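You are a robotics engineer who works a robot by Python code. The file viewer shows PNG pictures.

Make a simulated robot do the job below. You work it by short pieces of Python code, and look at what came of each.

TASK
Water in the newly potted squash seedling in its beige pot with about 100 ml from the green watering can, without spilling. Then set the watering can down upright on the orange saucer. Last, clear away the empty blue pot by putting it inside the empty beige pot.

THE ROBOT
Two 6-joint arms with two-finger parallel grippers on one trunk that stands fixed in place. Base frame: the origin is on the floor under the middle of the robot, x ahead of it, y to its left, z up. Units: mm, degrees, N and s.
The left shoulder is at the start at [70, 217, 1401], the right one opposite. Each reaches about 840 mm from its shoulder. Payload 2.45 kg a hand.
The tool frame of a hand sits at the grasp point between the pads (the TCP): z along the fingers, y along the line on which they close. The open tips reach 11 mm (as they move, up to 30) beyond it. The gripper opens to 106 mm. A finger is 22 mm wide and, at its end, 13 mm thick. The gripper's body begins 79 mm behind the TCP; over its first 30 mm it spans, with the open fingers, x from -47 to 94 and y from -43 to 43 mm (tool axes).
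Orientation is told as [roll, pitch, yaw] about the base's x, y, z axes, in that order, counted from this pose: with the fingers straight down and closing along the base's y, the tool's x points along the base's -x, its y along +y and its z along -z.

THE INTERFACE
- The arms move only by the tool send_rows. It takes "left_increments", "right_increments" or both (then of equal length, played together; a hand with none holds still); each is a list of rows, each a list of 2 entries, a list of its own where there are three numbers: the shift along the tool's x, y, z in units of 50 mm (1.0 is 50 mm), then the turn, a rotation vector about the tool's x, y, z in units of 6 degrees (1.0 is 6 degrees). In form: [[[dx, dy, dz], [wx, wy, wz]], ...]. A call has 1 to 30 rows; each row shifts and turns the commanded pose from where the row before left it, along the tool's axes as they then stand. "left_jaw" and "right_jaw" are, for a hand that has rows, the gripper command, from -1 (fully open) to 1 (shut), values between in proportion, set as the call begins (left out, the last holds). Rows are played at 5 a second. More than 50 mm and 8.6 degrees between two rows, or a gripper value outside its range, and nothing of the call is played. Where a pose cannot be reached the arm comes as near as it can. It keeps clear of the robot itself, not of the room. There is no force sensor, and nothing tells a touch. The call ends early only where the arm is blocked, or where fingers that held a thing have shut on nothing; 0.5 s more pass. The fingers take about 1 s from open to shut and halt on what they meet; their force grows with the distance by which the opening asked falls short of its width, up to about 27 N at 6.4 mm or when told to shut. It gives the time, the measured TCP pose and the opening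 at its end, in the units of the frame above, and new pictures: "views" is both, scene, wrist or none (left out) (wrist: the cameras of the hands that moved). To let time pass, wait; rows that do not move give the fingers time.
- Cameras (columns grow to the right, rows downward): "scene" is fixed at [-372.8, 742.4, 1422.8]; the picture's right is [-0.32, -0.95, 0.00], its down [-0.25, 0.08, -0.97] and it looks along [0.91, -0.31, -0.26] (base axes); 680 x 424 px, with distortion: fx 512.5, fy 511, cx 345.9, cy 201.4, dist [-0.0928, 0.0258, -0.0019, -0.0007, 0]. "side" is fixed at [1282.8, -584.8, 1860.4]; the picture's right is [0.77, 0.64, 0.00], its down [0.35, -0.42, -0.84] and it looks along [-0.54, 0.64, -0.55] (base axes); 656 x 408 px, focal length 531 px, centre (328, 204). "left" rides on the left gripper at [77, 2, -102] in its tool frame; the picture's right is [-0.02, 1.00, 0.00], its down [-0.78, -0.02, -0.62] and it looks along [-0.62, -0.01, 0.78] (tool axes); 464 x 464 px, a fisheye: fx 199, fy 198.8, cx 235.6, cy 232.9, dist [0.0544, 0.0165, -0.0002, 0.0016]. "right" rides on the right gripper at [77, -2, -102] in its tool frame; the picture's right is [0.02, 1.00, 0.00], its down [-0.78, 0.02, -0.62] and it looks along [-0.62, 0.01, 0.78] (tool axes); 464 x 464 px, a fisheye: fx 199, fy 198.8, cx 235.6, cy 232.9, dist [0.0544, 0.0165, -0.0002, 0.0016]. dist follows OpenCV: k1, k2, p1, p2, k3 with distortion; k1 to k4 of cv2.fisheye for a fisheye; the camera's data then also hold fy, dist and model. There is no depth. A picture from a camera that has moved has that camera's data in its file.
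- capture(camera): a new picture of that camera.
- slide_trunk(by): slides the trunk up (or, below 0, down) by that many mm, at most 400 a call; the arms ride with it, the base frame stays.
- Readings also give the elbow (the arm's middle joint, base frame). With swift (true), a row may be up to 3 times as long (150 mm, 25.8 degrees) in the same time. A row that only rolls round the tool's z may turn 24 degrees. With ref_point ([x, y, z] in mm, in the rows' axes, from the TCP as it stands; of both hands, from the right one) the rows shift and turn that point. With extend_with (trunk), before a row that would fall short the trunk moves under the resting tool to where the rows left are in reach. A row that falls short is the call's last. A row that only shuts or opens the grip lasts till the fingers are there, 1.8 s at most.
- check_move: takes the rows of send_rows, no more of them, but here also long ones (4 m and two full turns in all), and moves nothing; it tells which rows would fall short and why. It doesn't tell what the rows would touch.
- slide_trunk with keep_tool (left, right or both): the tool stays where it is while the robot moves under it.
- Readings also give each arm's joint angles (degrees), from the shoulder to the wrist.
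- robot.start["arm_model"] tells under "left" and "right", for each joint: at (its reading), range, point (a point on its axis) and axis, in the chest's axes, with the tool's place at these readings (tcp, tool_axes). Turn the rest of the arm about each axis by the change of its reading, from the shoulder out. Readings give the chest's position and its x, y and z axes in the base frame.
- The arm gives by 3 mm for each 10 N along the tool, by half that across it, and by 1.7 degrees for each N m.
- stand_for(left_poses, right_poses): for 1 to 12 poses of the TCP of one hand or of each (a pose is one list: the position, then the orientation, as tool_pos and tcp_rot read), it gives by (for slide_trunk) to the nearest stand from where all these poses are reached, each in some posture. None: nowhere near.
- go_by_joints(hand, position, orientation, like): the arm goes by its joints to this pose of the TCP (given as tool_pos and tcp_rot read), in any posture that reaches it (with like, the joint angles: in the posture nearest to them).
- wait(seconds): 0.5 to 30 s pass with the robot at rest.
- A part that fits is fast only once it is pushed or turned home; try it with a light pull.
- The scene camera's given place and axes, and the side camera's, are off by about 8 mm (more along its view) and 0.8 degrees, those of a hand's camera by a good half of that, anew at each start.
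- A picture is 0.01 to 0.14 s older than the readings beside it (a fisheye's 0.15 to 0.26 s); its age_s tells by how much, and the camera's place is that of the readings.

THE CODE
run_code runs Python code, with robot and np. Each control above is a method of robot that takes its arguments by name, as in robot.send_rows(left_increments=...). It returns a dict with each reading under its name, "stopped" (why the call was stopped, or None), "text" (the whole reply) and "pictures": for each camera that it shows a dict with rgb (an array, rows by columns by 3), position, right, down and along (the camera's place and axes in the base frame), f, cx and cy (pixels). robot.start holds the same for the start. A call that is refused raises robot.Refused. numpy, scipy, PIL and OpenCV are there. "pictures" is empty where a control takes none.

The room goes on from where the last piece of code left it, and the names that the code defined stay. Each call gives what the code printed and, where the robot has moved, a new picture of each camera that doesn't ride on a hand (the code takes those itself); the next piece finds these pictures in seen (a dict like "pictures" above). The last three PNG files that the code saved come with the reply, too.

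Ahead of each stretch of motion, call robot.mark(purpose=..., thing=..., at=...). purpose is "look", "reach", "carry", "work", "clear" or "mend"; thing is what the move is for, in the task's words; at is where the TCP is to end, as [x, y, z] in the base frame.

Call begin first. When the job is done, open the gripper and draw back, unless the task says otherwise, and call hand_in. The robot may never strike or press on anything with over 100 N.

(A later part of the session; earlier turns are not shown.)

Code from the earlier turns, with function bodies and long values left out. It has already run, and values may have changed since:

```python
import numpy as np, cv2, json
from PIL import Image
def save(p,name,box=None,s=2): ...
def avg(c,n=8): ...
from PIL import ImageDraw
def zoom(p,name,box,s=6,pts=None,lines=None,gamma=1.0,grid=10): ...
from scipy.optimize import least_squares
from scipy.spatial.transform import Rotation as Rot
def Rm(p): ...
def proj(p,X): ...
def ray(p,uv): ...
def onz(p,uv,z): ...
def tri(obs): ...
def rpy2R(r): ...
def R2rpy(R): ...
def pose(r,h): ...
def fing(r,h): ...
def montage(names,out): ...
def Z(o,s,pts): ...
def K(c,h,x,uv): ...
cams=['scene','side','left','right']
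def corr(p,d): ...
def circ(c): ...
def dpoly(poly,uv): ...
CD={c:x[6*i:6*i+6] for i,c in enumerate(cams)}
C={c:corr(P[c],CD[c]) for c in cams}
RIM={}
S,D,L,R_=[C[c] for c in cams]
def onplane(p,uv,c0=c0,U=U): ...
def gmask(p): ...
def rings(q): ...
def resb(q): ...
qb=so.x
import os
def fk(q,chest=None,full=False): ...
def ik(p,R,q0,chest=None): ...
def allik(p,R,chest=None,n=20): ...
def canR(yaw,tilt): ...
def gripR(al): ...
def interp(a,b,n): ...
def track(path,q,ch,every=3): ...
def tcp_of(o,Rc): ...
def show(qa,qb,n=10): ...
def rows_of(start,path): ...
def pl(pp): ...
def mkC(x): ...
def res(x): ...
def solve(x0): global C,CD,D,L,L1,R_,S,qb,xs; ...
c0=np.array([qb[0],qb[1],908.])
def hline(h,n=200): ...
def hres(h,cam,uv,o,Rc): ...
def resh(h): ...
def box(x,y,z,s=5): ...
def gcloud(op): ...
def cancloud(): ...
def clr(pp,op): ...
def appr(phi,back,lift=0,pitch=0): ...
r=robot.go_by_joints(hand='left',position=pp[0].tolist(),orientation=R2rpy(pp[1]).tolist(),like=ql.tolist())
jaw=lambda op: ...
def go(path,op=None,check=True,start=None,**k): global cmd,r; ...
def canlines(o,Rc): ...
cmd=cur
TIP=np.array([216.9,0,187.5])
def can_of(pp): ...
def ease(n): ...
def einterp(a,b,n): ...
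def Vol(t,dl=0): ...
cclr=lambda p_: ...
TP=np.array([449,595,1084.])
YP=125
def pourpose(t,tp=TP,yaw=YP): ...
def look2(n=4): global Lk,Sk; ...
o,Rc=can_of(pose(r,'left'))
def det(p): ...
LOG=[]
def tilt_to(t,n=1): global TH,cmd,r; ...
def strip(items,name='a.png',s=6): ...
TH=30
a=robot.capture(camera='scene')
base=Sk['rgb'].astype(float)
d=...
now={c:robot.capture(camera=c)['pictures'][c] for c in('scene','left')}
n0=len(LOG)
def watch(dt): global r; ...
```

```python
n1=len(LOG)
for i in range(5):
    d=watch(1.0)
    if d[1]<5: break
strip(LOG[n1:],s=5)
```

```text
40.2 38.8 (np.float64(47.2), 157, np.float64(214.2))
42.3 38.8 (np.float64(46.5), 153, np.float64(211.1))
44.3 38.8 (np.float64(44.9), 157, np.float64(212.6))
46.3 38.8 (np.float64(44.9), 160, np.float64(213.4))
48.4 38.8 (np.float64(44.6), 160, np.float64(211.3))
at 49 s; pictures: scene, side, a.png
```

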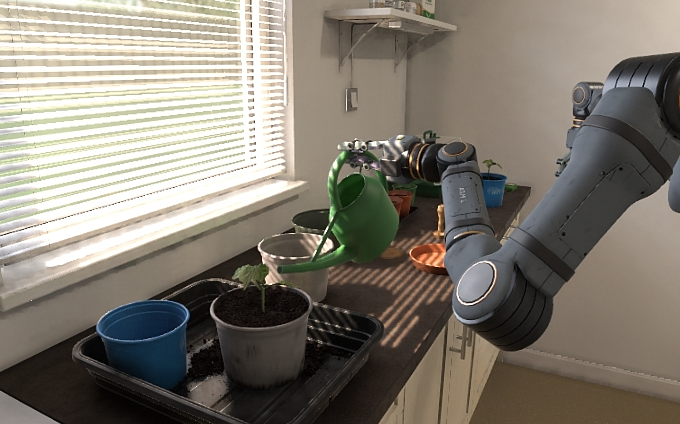

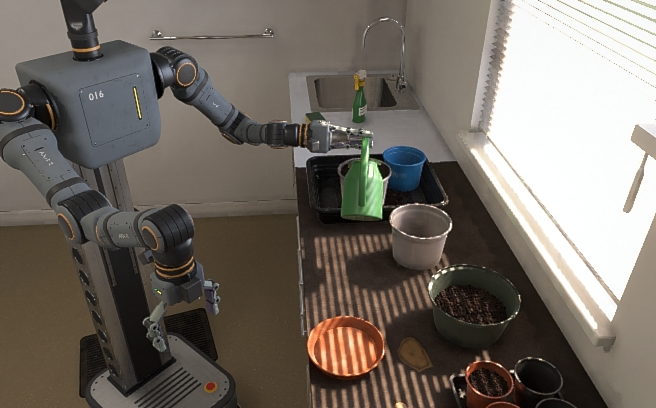

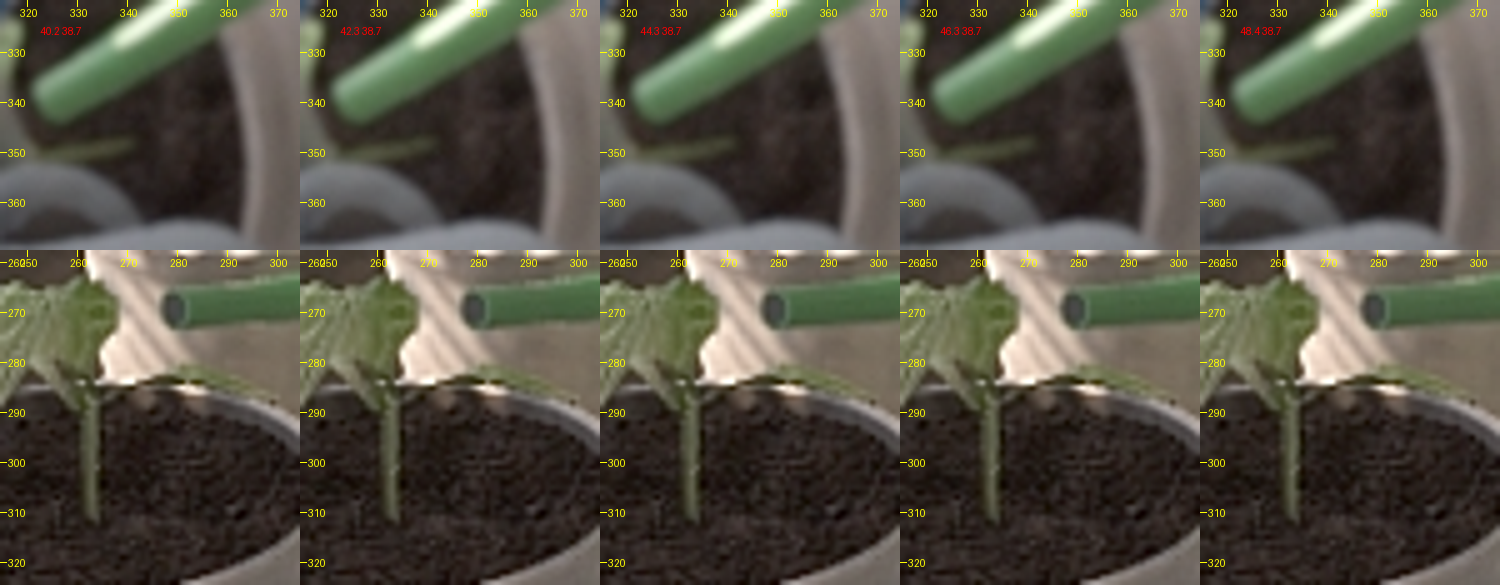

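```python
from scipy.ndimage import map_coordinates,gaussian_filter
def shift(a,b,u,v,hw,hh,init=(0,0)):
    yy,xx=np.mgrid[v-hh:v+hh+.1,u-hw:u+hw+.1]
    f=lambda im:[gaussian_filter(np.sqrt(im[...,k].astype(float)),.6) for k in range(3)]
    A,B=f(a),f(b);ref=np.array([map_coordinates(x,[yy,xx],order=1) for x in A])
    s=least_squares(lambda d:(np.array([map_coordinates(x,[yy+d[1],xx+d[0]],order=1) for x in B])*(1+d[2])-ref).ravel(),[init[0]+.1,init[1]+.1,0.01],loss='soft_l1',f_scale=.3)
    return s.x[:2]
ref=LOG[n0][2]
FE=np.array([TIP,[47,0,147],[-47,0,147],[10,33,147.]])
def fpx(t): o,Rc=can_of(pourpose(t));return proj(S,FE@Rc.T+o)
f0=fpx(37);df=fpx(38)-f0;print(f0,df)
for ck,t,pp in LOG[4:n1+1]+LOG[-1:]:
    sh=np.array([shift(ref['scene']['rgb'],pp['scene']['rgb'],*f0[i],4,4,df[i]*(t-37)) for i in range(4)])
    est=[(sh[i,1]-sh[0,1]*.85)/df[i,1] for i in(1,2)]
    print(ck,t,np.round(37+np.array(est),2),sh[0],shift(ref['left']['rgb'],pp['left']['rgb'],357,312,7,7))
for ck,t,pp in LOG[n0-1:n1]:
    bg=(ref if t==37 else LOG[n1][2])
    lin=lambda p:((p['rgb']/255.)**2.2).mean(2)
    d=(lin(pp['scene'])-lin(bg['scene']))[292:306,264:275];dl=(lin(pp['left'])-lin(bg['left']))[339:348,334:342]
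    print(ck,'scene sum',d.sum(1).mean().round(3),'peak',d.max(1).mean().round(3),'w px',(d.sum(1).mean()/d.max(1).mean()).round(2),'left',dl.sum(0).mean().round(3))
ims=[]
for ck,t,pp in LOG[n0-1:n0]+LOG[n0+1:n1]:
    zoom(pp['scene'],'t1.png',(258,260,288,316),11,gamma=.8);ims.append(np.array(Image.open('t1.png')))
os.remove('t1.png');Image.fromarray(np.hstack(ims)).save('a.png')
```

```text
[[279.67 269.64]
 [336.72 211.16]
 [359.73 176.27]
 [359.67 199.71]] [[ 0.    0.  ]
 [-0.39 -1.24]
 [-0.62 -1.8 ]
 [-0.47 -1.48]]
24.4 34.5 [34.78 34.8 ] [0.17 0.77] [0.67 0.41]
25.2 35 [35.  35.5] [ 0.07 -0.13] [0.61 0.09]
25.9 35.5 [35.53 35.73] [0.06 0.22] [ 0.34 -0.06]
26.5 36 [35.85 36.16] [ 0.11 -0.14] [ 0.24 -0.02]
27.2 36.5 [36.86 36.83] [0.65 0.66] [-0.05  0.19]
27.9 37 [37.01 37.07] [ 0.09 -0.08] [-0.01 -0.05]
pre 37 [37. 37.] [-0. -0.] [-0. -0.]
29.2 38.7 [39.16 38.73] [0.3  0.63] [-0.52  0.22]
30.7 38.7 [39.13 38.64] [0.29 0.57] [-0.32  0.  ]
32.7 38.7 [38.84 38.57] [0.25 0.25] [-0.41  0.04]
34.7 38.7 [38.92 38.55] [0.24 0.25] [-0.43  0.04]
40.2 38.7 [39.08 38.59] [0.06 0.3 ] [-0.5   0.11]
48.4 38.7 [38.92 38.56] [0.04 0.27] [-0.52  0.03]
27.9 scene sum 0.061 peak 0.048 w px 1.29 left 0.066
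code35:21: RuntimeWarning: invalid value encountered in scalar divide
  print(ck,'scene sum',d.sum(1).mean().round(3),'peak',d.max(1).mean().round(3),'w px',(d.sum(1).mean()/d.max(1).mean()).round(2),'left',dl.sum(0).mean().round(3))
pre scene sum 0.0 peak 0.0 w px nan left 0.0
29.2 scene sum 0.231 peak 0.135 w px 1.71 left 0.126
30.7 scene sum 0.205 peak 0.136 w px 1.5 left 0.151
32.7 scene sum 0.21 peak 0.135 w px 1.56 left 0.138
34.7 scene sum 0.185 peak 0.133 w px 1.39 left 0.115
at 49 s; pictures: a.png
```

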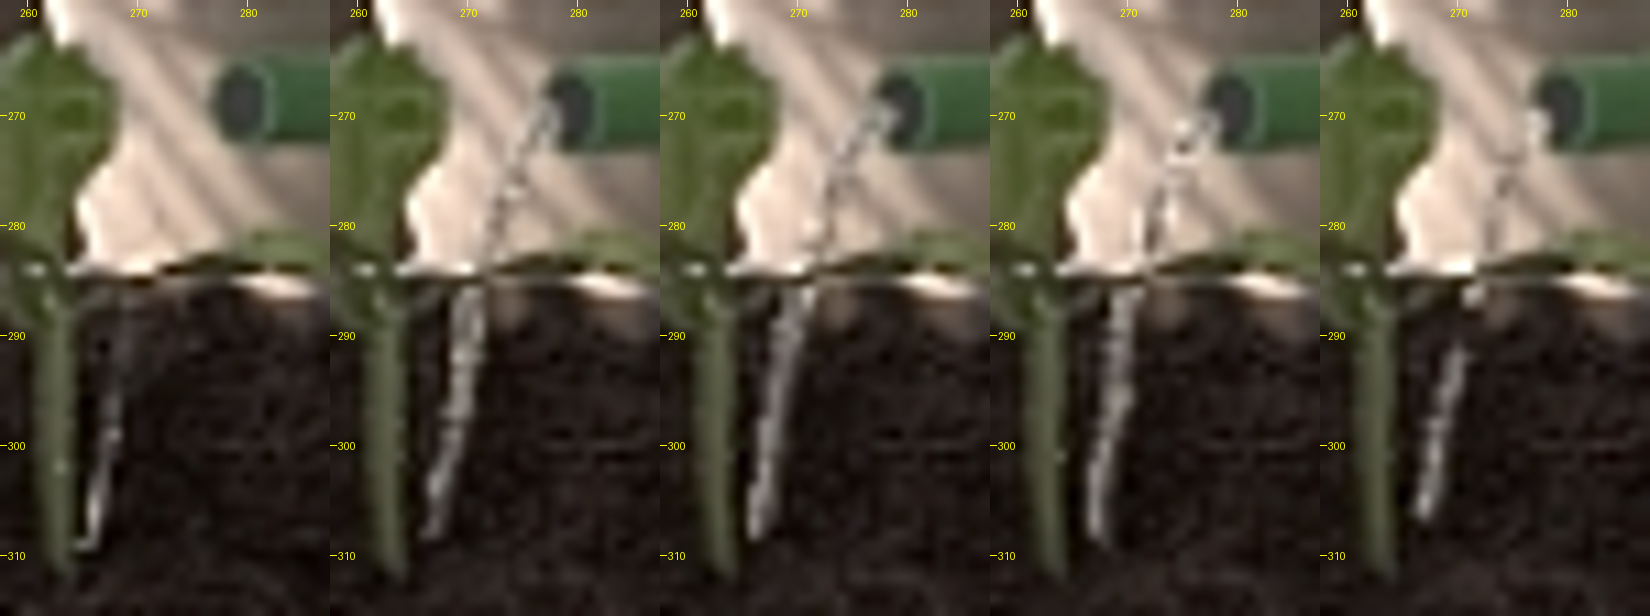

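```python
lin=lambda p:((p['rgb']/255.)**2.2).mean(2)
bgS=np.mean([lin(x[2]['scene']) for x in LOG[n1:]],0)
def wid(p): return round(float((lin(p)-bgS)[293:306,264:276].sum(1).mean()),3)
SEQ=[]
robot.mark(purpose='work',thing='water the squash seedling from the green watering can',at=pourpose(39.3)[0].round().tolist())
print(robot.check_move(left_increments=rows_of(cmd,[pourpose(t) for t in (39.3,40,41)]))['text'])
tilt_to(39.3,2);SEQ.append((r['clock'],r['pictures']['scene']));print(wid(SEQ[-1][1]))
def follow(maxn=12):
    global r
    z=0
    for i in range(maxn):
        r=robot.wait(seconds=.5);w=[]
        for k in range(2):
            p=robot.capture(camera='scene')['pictures']['scene'];SEQ.append((round(r['clock']+.15+.25*k,2),p));w.append(wid(p))
        print(r['clock'],w)
        z=z+1 if max(w)<.02 else 0
        if z>=2: break
    o,Rc=can_of(pose(r,'left'));print(np.degrees(np.arcsin(-Rc[2,0])))
follow()
def sheet(seq,name='a.png'):
    ims=[]
    for ck,p in seq:
        im=Image.fromarray((255*(p['rgb'][260:316,258:288]/255.)**.8).astype(np.uint8)).resize((180,336),Image.BICUBIC);ImageDraw.Draw(im).text((100,320),str(ck),fill='yellow');ims.append(np.array(im))
    while len(ims)%9: ims.append(ims[0]*0)
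    Image.fromarray(np.vstack([np.hstack(ims[i:i+9]) for i in range(0,len(ims),9)])).save(name)
sheet(SEQ)
```

```text
every row is in reach
51.2 39.3 meas 39.4 [ 448.85  594.17 1084.36] (np.float64(132.9), 197, np.float64(371.0)) None
0.139
52.2 [0.186, 0.15]
53.8 [0.047, 0.196]
55.4 [0.1, 0.14]
57.0 [0.001, 0.001]
58.5 [0.0, -0.0]
39.398964546560684
at 60 s; pictures: scene, side, a.png
```

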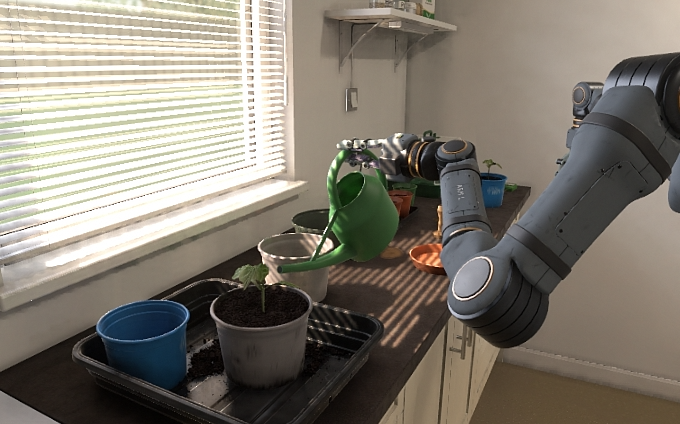

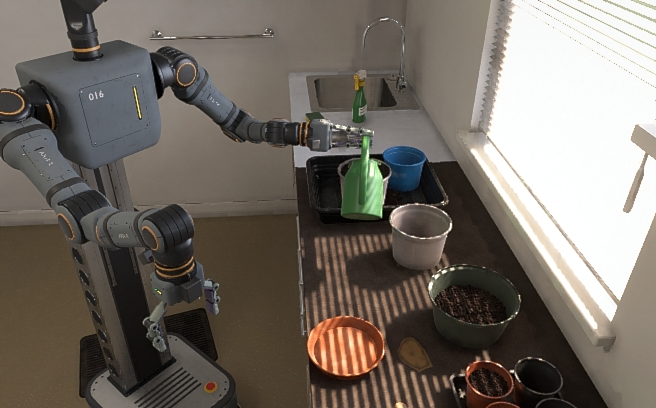

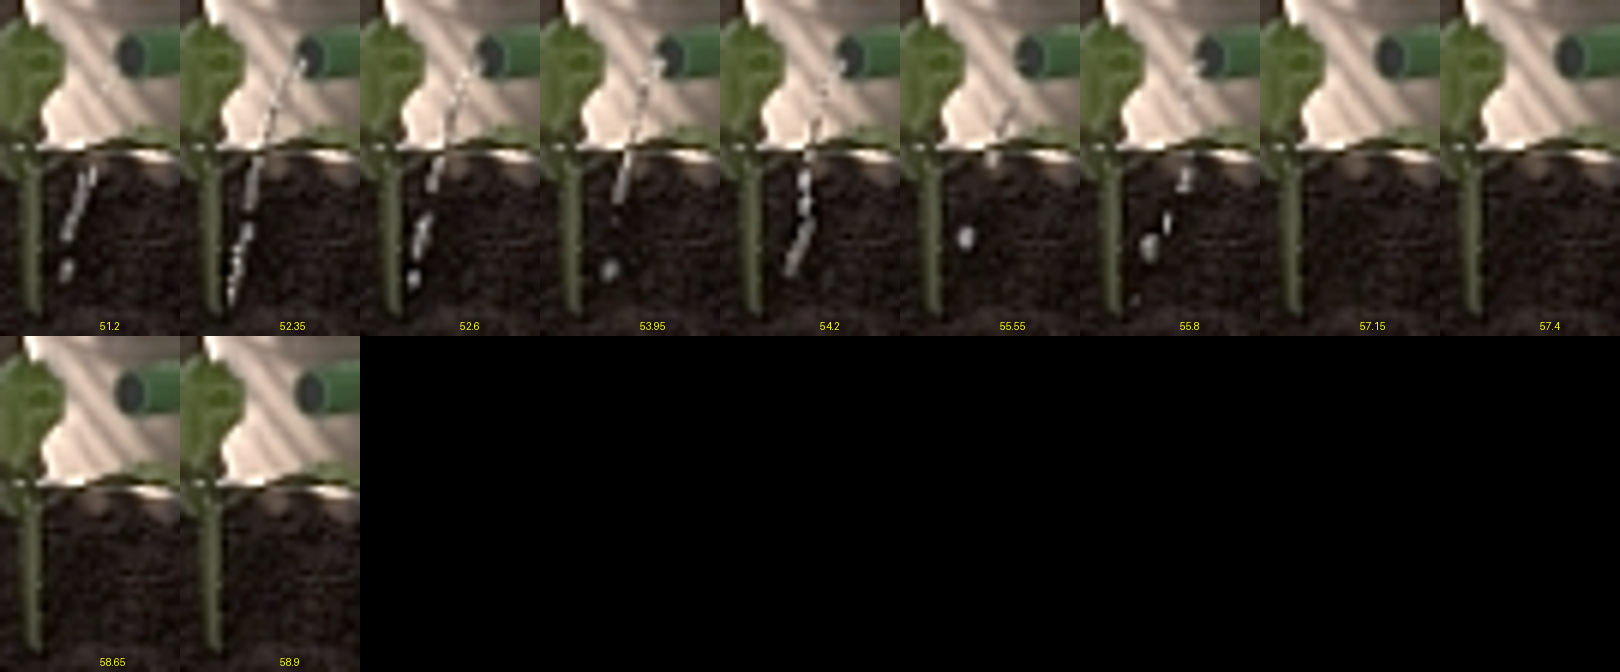

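```python
fl={'side':Z((290,250),4,[(96,400),(112,350),(160,318),(215,308),(285,325),(333,370),(347,420),(333,462)]),'right':Z((80,170),4,[(1250,72),(1278,105),(1282,150),(1262,205),(1225,248)]),'scene':Z((380,150),6,[(222,655),(250,630),(310,615),(540,672)])}
s=least_squares(lambda c:np.concatenate([dpoly(proj(C[k],circ(c)),uv) for k,uv in fl.items()]),[778,92,912,75.]);print(s.x,s.fun,RIM['saucer'])
print('can base',rings(qb)[0][0]-c0,qb)
SA=np.array([778,92.4,911.])
for dz in (0,-60,-120):
    ch={'chest position':np.array(r['chest position'])+[0,0,dz],'chest axes':r['chest axes']}
    for yaw in (40,50,60,70):
        pp=tcp_of(SA,canR(yaw,0));pb=(pp[0]-45*pp[1][:,2],pp[1])
        print(dz,yaw,[q.round().tolist() for q in allik(*pp,ch,10)],[robot.stand_for(left_poses=[pl((x[0]-[0,0,dz],x[1]))])['text'] for x in(pp,pb)])
```

```text
[777.36  91.66 918.89  73.45] [-0.21  0.35 -0.29 -0.57 -1.08 -1.48 -0.18  1.25  0.16  0.52  0.92  1.58  1.89 -0.99 -0.77 -0.53 -0.45] [778.11  92.41 936.47  89.94]
can base [-52.55  52.37   0.76] [576.73 386.71  75.11  52.71   1.04 101.95 119.09   0.87 147.31   0.63   0.76]
0 40 [[38.0, 2.0, 0.0, 46.0, 96.0, -51.0, -34.0]] ['by: -300.0', 'by: -200.0']
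0 50 [[31.0, -2.0, 0.0, 57.0, 90.0, -39.0, -30.0]] ['by: -300.0', 'by: -100.0']
0 60 [[28.0, -6.0, 0.0, 62.0, 85.0, -27.0, -27.0]] ['by: -200.0', 'by: -100.0']
0 70 [[26.0, -11.0, 0.0, 63.0, 81.0, -15.0, -28.0]] ['by: -300.0', 'by: -400.0']
-60 40 [[36.0, 2.0, 0.0, 60.0, 87.0, -51.0, -19.0]] ['by: -200.0', 'by: -200.0']
-60 50 [[31.0, -2.0, 0.0, 68.0, 77.0, -40.0, -13.0]] ['by: -200.0', 'by: -100.0']
-60 60 [[27.0, -7.0, 0.0, 72.0, 64.0, -29.0, -5.0]] ['by: -100.0', 'by: 0.0']
-60 70 [[26.0, -13.0, 0.0, 73.0, 47.0, -19.0, 6.0]] ['by: -300.0', 'by: -300.0']
-120 40 [[37.0, 2.0, 0.0, 68.0, 79.0, -53.0, -7.0]] ['by: -100.0', 'by: -100.0']
-120 50 [[32.0, -2.0, 0.0, 76.0, 66.0, -43.0, 1.0]] ['by: -100.0', 'by: 0.0']
-120 60 [[29.0, -8.0, 0.0, 80.0, 50.0, -34.0, 10.0], [29.0, -8.0, 0.0, 80.0, -130.0, 34.0, -170.0]] ['by: -100.0', 'by: 0.0']
-120 70 [[28.0, -14.0, 0.0, 81.0, 30.0, -26.0, 23.0], [28.0, -14.0, 0.0, 81.0, -150.0, 26.0, -157.0]] ['by: -200.0', 'by: -300.0']
at 74 s; pictures: scene, side
```

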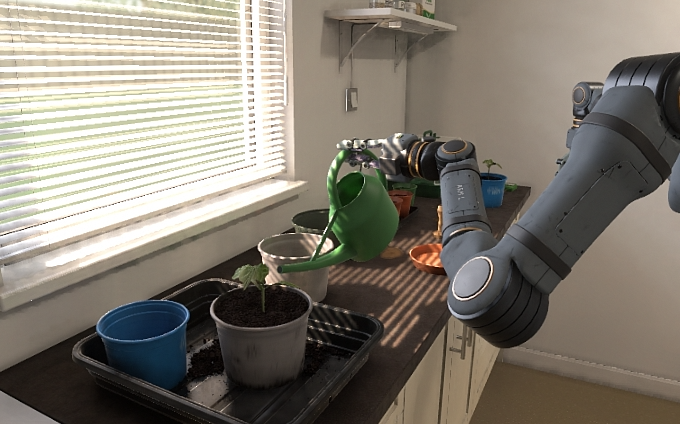

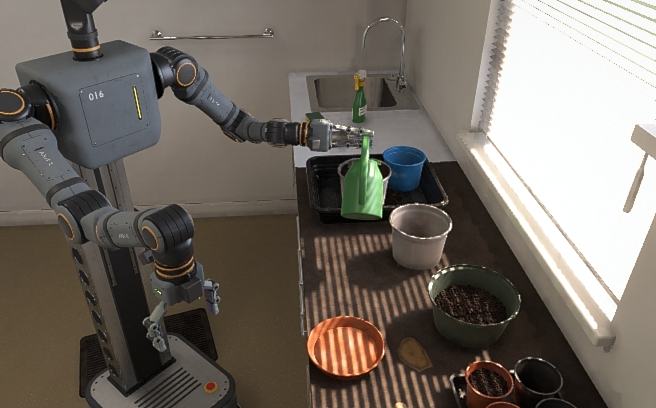

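```python
from scipy.interpolate import PchipInterpolator
def okey(t,tp): Rc=canR(YP,t);return np.r_[np.array(tp)-Rc@TIP,YP,t]
keys=np.array([okey(39.3,TP),okey(35,TP+[0,0,3]),okey(25,TP+[0,0,24]),[592,368,985,120,10],[640,285,980,96,0],[715,175,975,71,0],[768,104,966,57,0],[778,92.4,952,55,0]])
kt=np.array([0,4,8,13,18,23,27,30.])
sp_=PchipInterpolator(np.r_[-1,kt,31],np.vstack([keys[0],keys,keys[-1]]))
path=[tcp_of(k[:3],canR(k[3],k[4])) for k in sp_(np.arange(1,31))]
track(path,r['left_joint angles'],r,2)
print([cclr(p_) for p_ in path])
print([(can_of(p_)[0]+can_of(p_)[1]@TIP).round().tolist() for p_ in path[:10]])
print(robot.check_move(left_increments=rows_of(cmd,path))['text'])
print(robot.check_move(left_increments=rows_of(cmd,path[1::2]+[tcp_of(SA,canR(55,0))]))['text'])
```

```text
0 [ 552.  428. 1266.] [ -4.  39.   0. 124. -34. -60. 166.] 0.0 elb [  82.  402. 1167.] wr [ 374.  304. 1268.]
2 [ 556.  422. 1259.] [ -4.  34.   0. 123. -36. -58. 161.] 0.0 elb [  85.  383. 1153.] wr [ 378.  298. 1261.]
4 [ 562.  414. 1251.] [ -2.  29.   0. 122. -38. -56. 155.] 0.0 elb [  89.  360. 1139.] wr [ 384.  290. 1253.]
6 [ 570.  404. 1243.] [ -1.  23.   0. 120. -42. -53. 147.] 0.0 elb [  95.  332. 1126.] wr [ 392.  280. 1245.]
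8 [ 577.  388. 1230.] [ -0.  16.   0. 118. -46. -49. 139.] 0.0 elb [  99.  299. 1115.] wr [ 399.  265. 1232.]
10 [ 582.  369. 1210.] [ -1.  11.   0. 116. -50. -44. 133.] 0.0 elb [  94.  271. 1108.] wr [ 400.  251. 1212.]
12 [ 589.  351. 1196.] [ -2.   7.   0. 114. -52. -40. 126.] 0.0 elb [  91.  256. 1105.] wr [ 401.  242. 1198.]
14 [ 605.  313. 1192.] [ -1.   3.   0. 113. -47. -32. 114.] 0.0 elb [  94.  235. 1103.] wr [ 405.  229. 1194.]
16 [ 625.  257. 1187.] [  0.  -1.   0. 111. -30. -24.  91.] 0.0 elb [ 101.  212. 1104.] wr [ 413.  214. 1189.]
18 [ 642.  215. 1185.] [  2.  -2.   0. 108.  -3. -20.  65.] 0.0 elb [ 112.  209. 1105.] wr [ 425.  211. 1187.]
20 [ 664.  172. 1183.] [  7.  -2.   0. 102.  26. -22.  37.] 0.0 elb [ 136.  206. 1109.] wr [ 450.  207. 1185.]
22 [ 688.  132. 1181.] [ 13.  -3.   0.  94.  46. -26.  17.] 0.0 elb [ 165.  202. 1118.] wr [ 483.  202. 1183.]
24 [ 713.   94. 1177.] [ 20.  -4.   0.  84.  61. -30.   2.] 0.0 elb [ 200.  198. 1132.] wr [ 520.  194. 1179.]
26 [ 731.   69. 1172.] [ 26.  -4.   0.  74.  69. -33.  -7.] 0.0 elb [ 226.  195. 1147.] wr [ 549.  186. 1174.]
28 [ 739.   60. 1161.] [ 28.  -4.   0.  69.  75. -34. -14.] 0.0 elb [ 237.  194. 1153.] wr [ 560.  183. 1163.]
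29 [ 740.   58. 1158.] [ 29.  -4.   0.  68.  76. -34. -15.] 0.0 elb [ 238.  194. 1154.] wr [ 562.  182. 1160.]
[20, 20, 20, 21, 22, 24, 29, 30, 31, 33, 36, 38, 39, 41, 45, 47, 39, 36, 37, 45, 39, 38, 37, 35, 33, 30, 29, 26, 22, 20]
[[449.0, 595.0, 1084.0], [449.0, 595.0, 1085.0], [449.0, 595.0, 1085.0], [449.0, 595.0, 1087.0], [449.0, 596.0, 1090.0], [449.0, 597.0, 1096.0], [449.0, 597.0, 1102.0], [449.0, 595.0, 1108.0], [450.0, 592.0, 1113.0], [452.0, 589.0, 1116.0]]
every row is in reach
every row is in reach
at 78 s; pictures: scene, side
```

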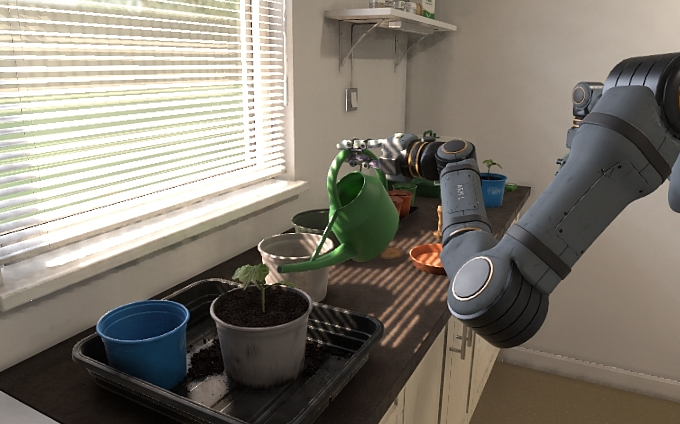

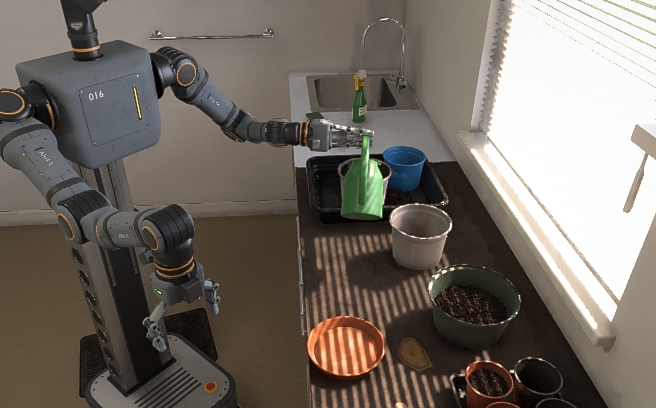

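```python
robot.mark(purpose='carry',thing='green watering can to the orange saucer',at=tcp_of(SA,canR(55,0))[0].round().tolist())
r6=go(path,check=False,views='both')
S6,D6,L6=[corr(r6['pictures'][c],CD[c]) for c in('scene','side','left')]
o,Rc=can_of(pose(r6,'left'));print(o,Rot.from_matrix(Rc).as_euler('ZYX',degrees=True))
ln=canlines(o,Rc)+[circ(RIM['saucer'])]
zoom(S6,'a.png',(340,130,500,290),6,gamma=.8,lines=[proj(S6,x) for x in ln])
zoom(D6,'b.png',(280,220,460,390),6,gamma=.8,lines=[proj(D6,x) for x in ln])
zoom(L6,'c.png',(0,0,464,464),2,gamma=.8,grid=40,lines=[proj(L6,x) for x in ln])
```

```text
t 86.0 pos [ 742.7   58.5 1156. ] err [ 2.62  0.06 -1.8 ] [-0.46  0.28  0.  ] op 13.2 q [27.8, -4.5, 0.0, 69.5, 73.8, -34.2, -12.9] chest 1400.0 None
Traceback (most recent call last):
  File "code39", line 4, in <module>
    S6,D6,L6=[corr(r6['pictures'][c],CD[c]) for c in('scene','side','left')]
                   ~~~~~~~~~~~~~~^^^
KeyError: 'side'
at 87 s; pictures: scene, side
```

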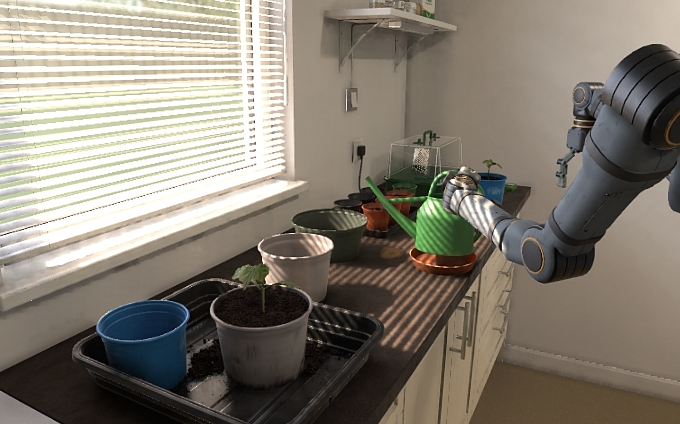

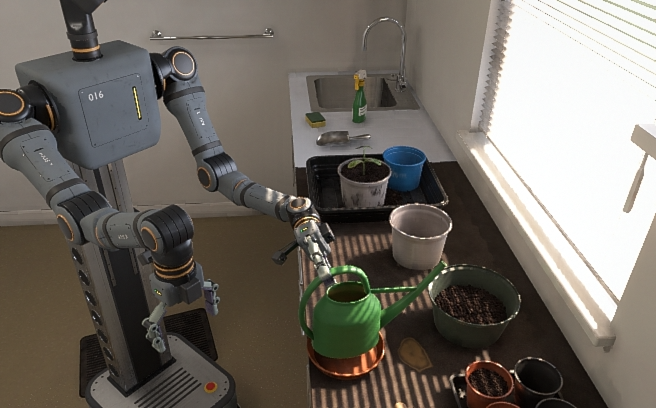

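```python
cap=lambda c:corr(robot.capture(camera=c)['pictures'][c],CD[c])
S6,D6,L6,R6=[cap(c) for c in cams]
o,Rc=can_of(pose(r6,'left'));print(o,Rot.from_matrix(Rc).as_euler('ZYX',degrees=True))
o,Rc=can_of(cmd)
ln=canlines(o,Rc)+[circ(RIM['saucer'])]
zoom(S6,'a.png',(350,155,500,290),7,gamma=.8,lines=[proj(S6,x) for x in ln])
zoom(D6,'b.png',(290,240,460,390),6,gamma=.8,lines=[proj(D6,x) for x in ln])
zoom(R6,'c.png',(300,130,464,340),4,gamma=.8,grid=20,lines=[proj(R6,x) for x in ln])
```

```text
[779.08  93.54 950.1 ] [54.95 -0.    0.54]
at 91 s; pictures: a.png, b.png, c.png
```

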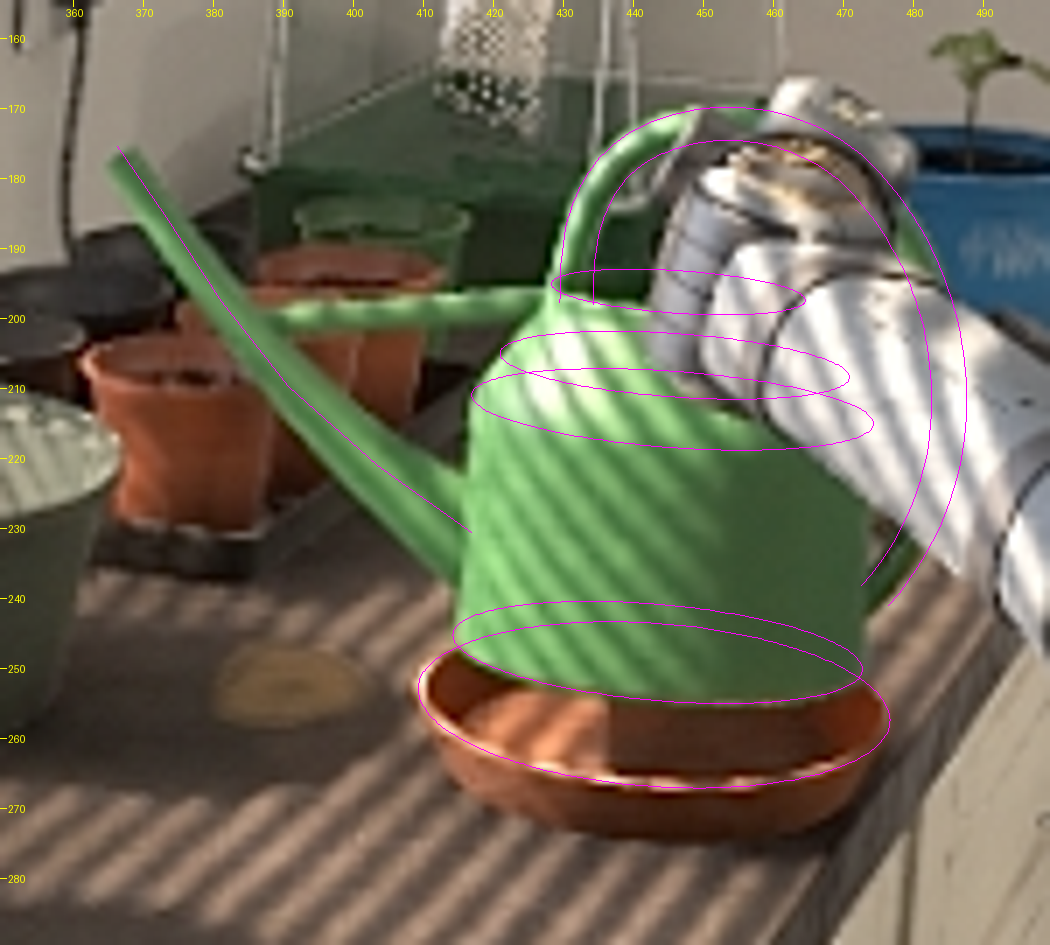

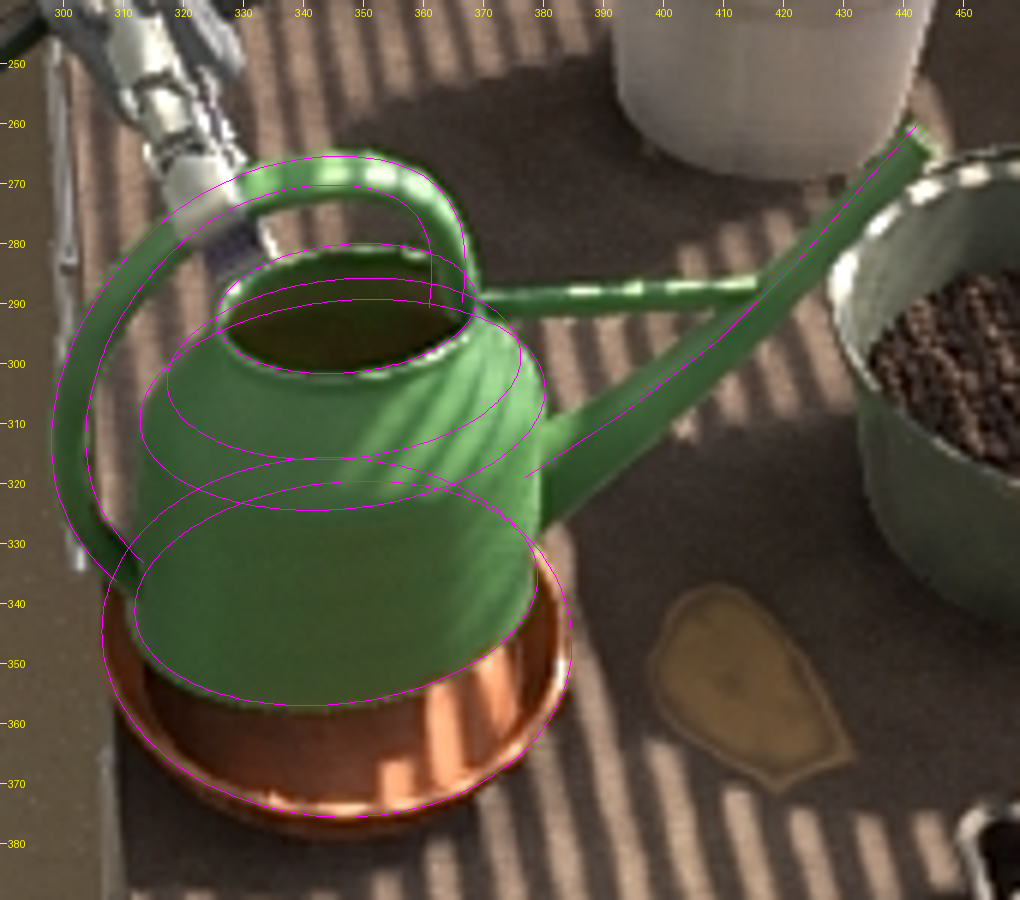

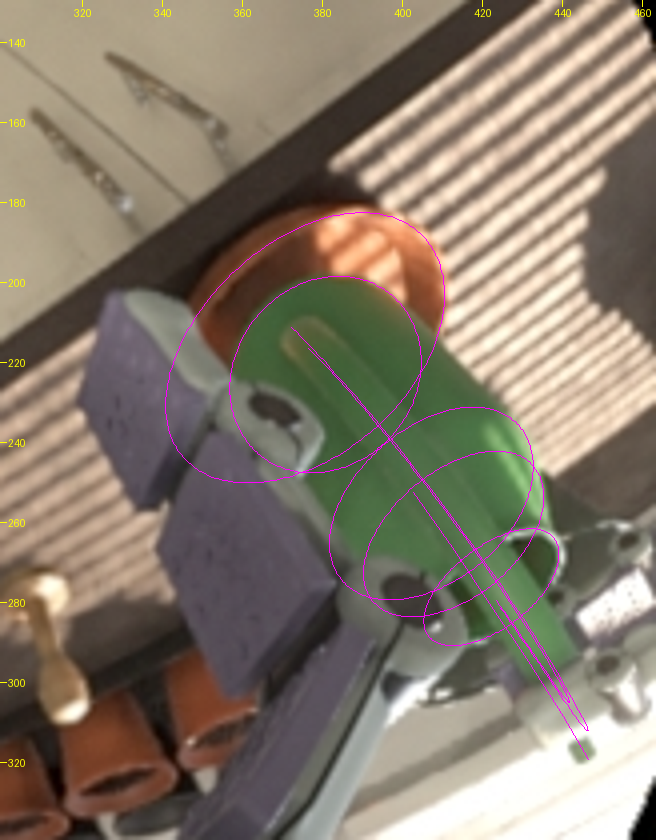

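```python
for k,uv in fl.items():
    s=least_squares(lambda c:dpoly(proj(C[k],circ(np.r_[RIM['saucer'][:2],c])),uv),[912,75.]);print(k,s.x,s.fun)
sc_=RIM['saucer'][:2]
zoom(D,'t1.png',(300,308,392,385),9,gamma=1.3)
zoom(D,'t2.png',(300,308,392,385),9,gamma=1.3,lines=[proj(D,circ(np.r_[sc_,911,76]))])
zoom(S,'t3.png',(402,235,484,280),10,gamma=1.)
zoom(S,'t4.png',(402,235,484,280),10,gamma=1.,lines=[proj(S,circ(np.r_[sc_,911,76])),proj(S,circ(np.r_[sc_,908,78]))])
montage(['t1.png','t2.png'],'a.png');montage(['t3.png','t4.png'],'b.png')
for i in range(1,5): os.remove(f't{i}.png')
```

```text
side [916.12  73.46] [ 0.28  1.19  0.6   0.23 -0.54 -1.41 -0.7   0.42]
right [922.07  74.22] [ 0.26 -0.32 -0.37  0.14  0.42]
scene [917.63  71.57] [-0.58 -0.23  0.04  0.72]
at 91 s; pictures: a.png, b.png
```

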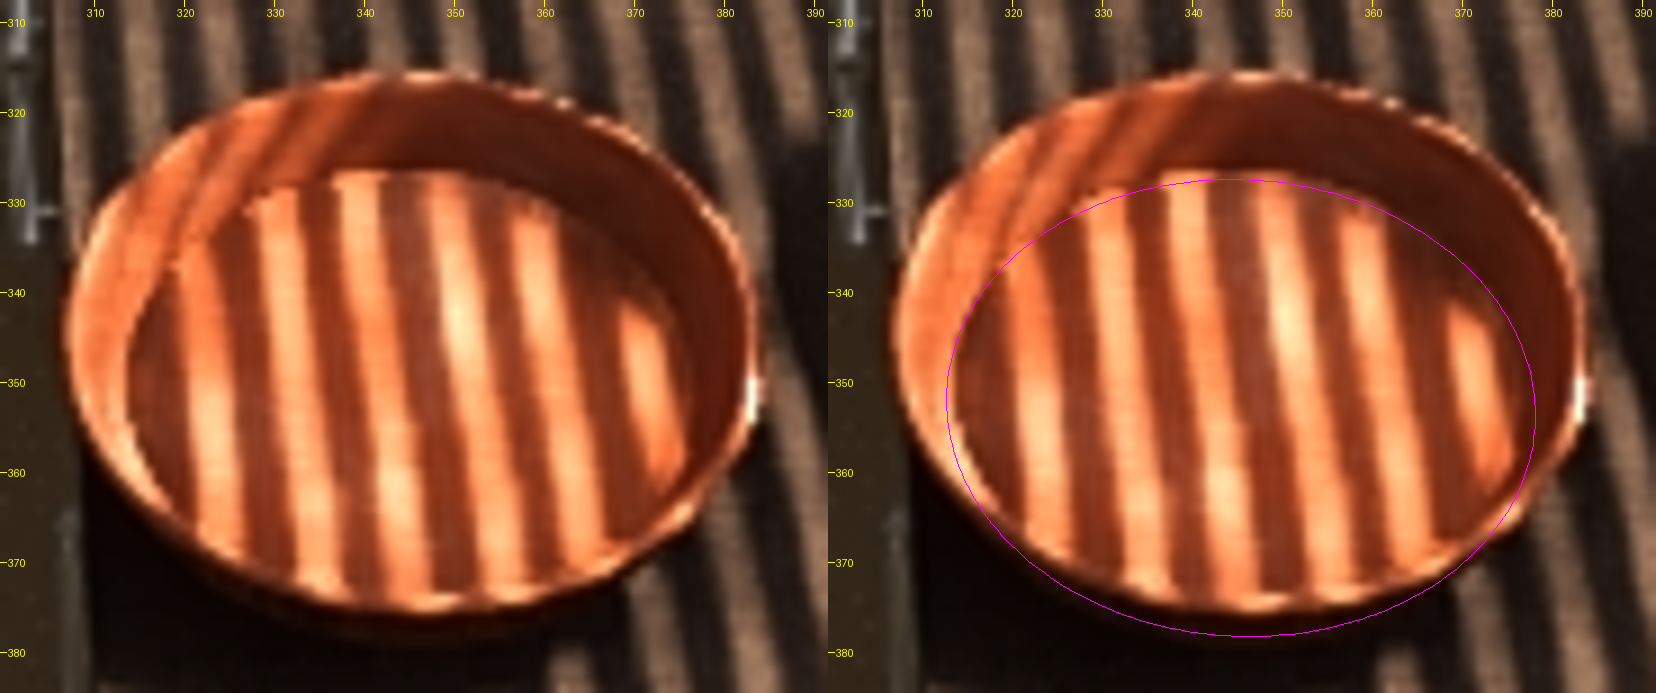

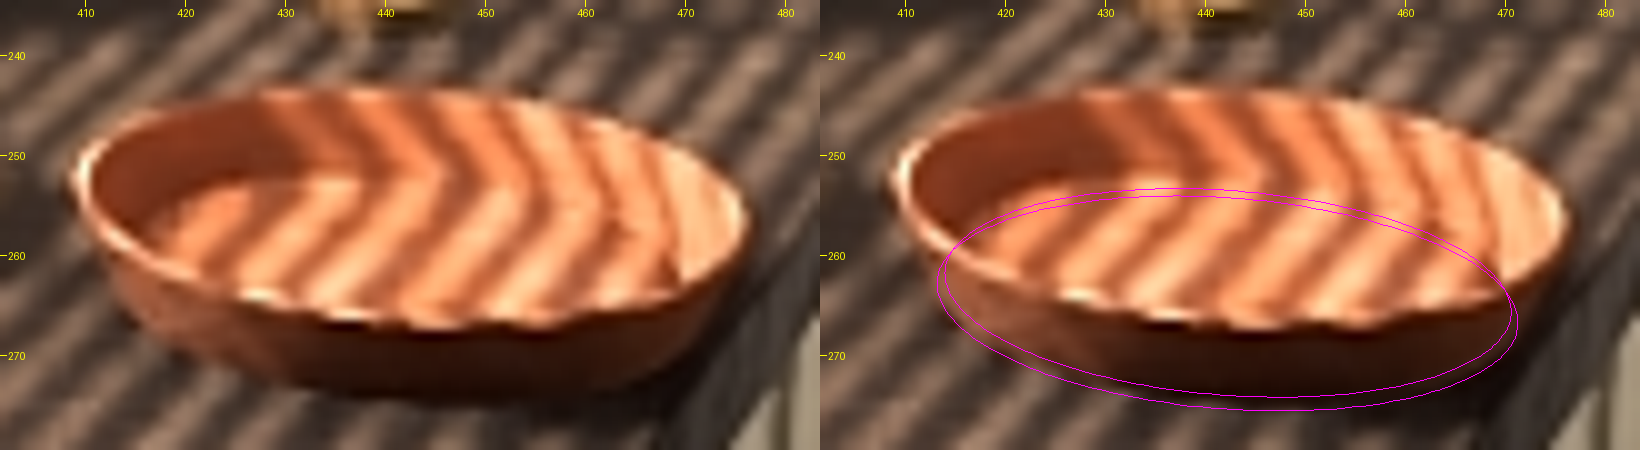

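```python
SA=np.array([777.6,92,915.])
dn=tcp_of(SA,canR(55,-0.3))
robot.mark(purpose='carry',thing='green watering can to the orange saucer',at=dn[0].round().tolist())
r7=go(einterp(cmd,dn,8))
S7,D7,L7=[cap(c) for c in cams[:3]]
o,Rc=can_of(cmd)
ln=canlines(o,Rc)+[circ(RIM['saucer'])]
zoom(S7,'a.png',(350,165,500,290),7,gamma=.8,lines=[proj(S7,x) for x in ln])
zoom(D7,'b.png',(290,250,460,390),6,gamma=.8,lines=[proj(D7,x) for x in ln])
zoom(L6,'t1.png',(200,50,464,370),3,gamma=.8,grid=20);zoom(L7,'t2.png',(200,50,464,370),3,gamma=.8,grid=20);montage(['t1.png','t2.png'],'c.png');os.remove('t1.png');os.remove('t2.png')
for uv in [(357,312),(315,195),(325,339)]: print(shift(L6['rgb'],L7['rgb'],*uv,5,5))
```

```text
t 93.6 pos [ 740.    57.5 1125.5] err [0.94 0.34 4.96] [ 0.16 -0.07  0.1 ] op 13.2 q [28.0, -4.3, 0.0, 62.9, 84.3, -33.0, -25.3] chest 1401.1 None
[0.12 1.26]
[0.13 0.04]
[-0.89  0.47]
at 95 s; pictures: scene, side, a.png, b.png, c.png
```

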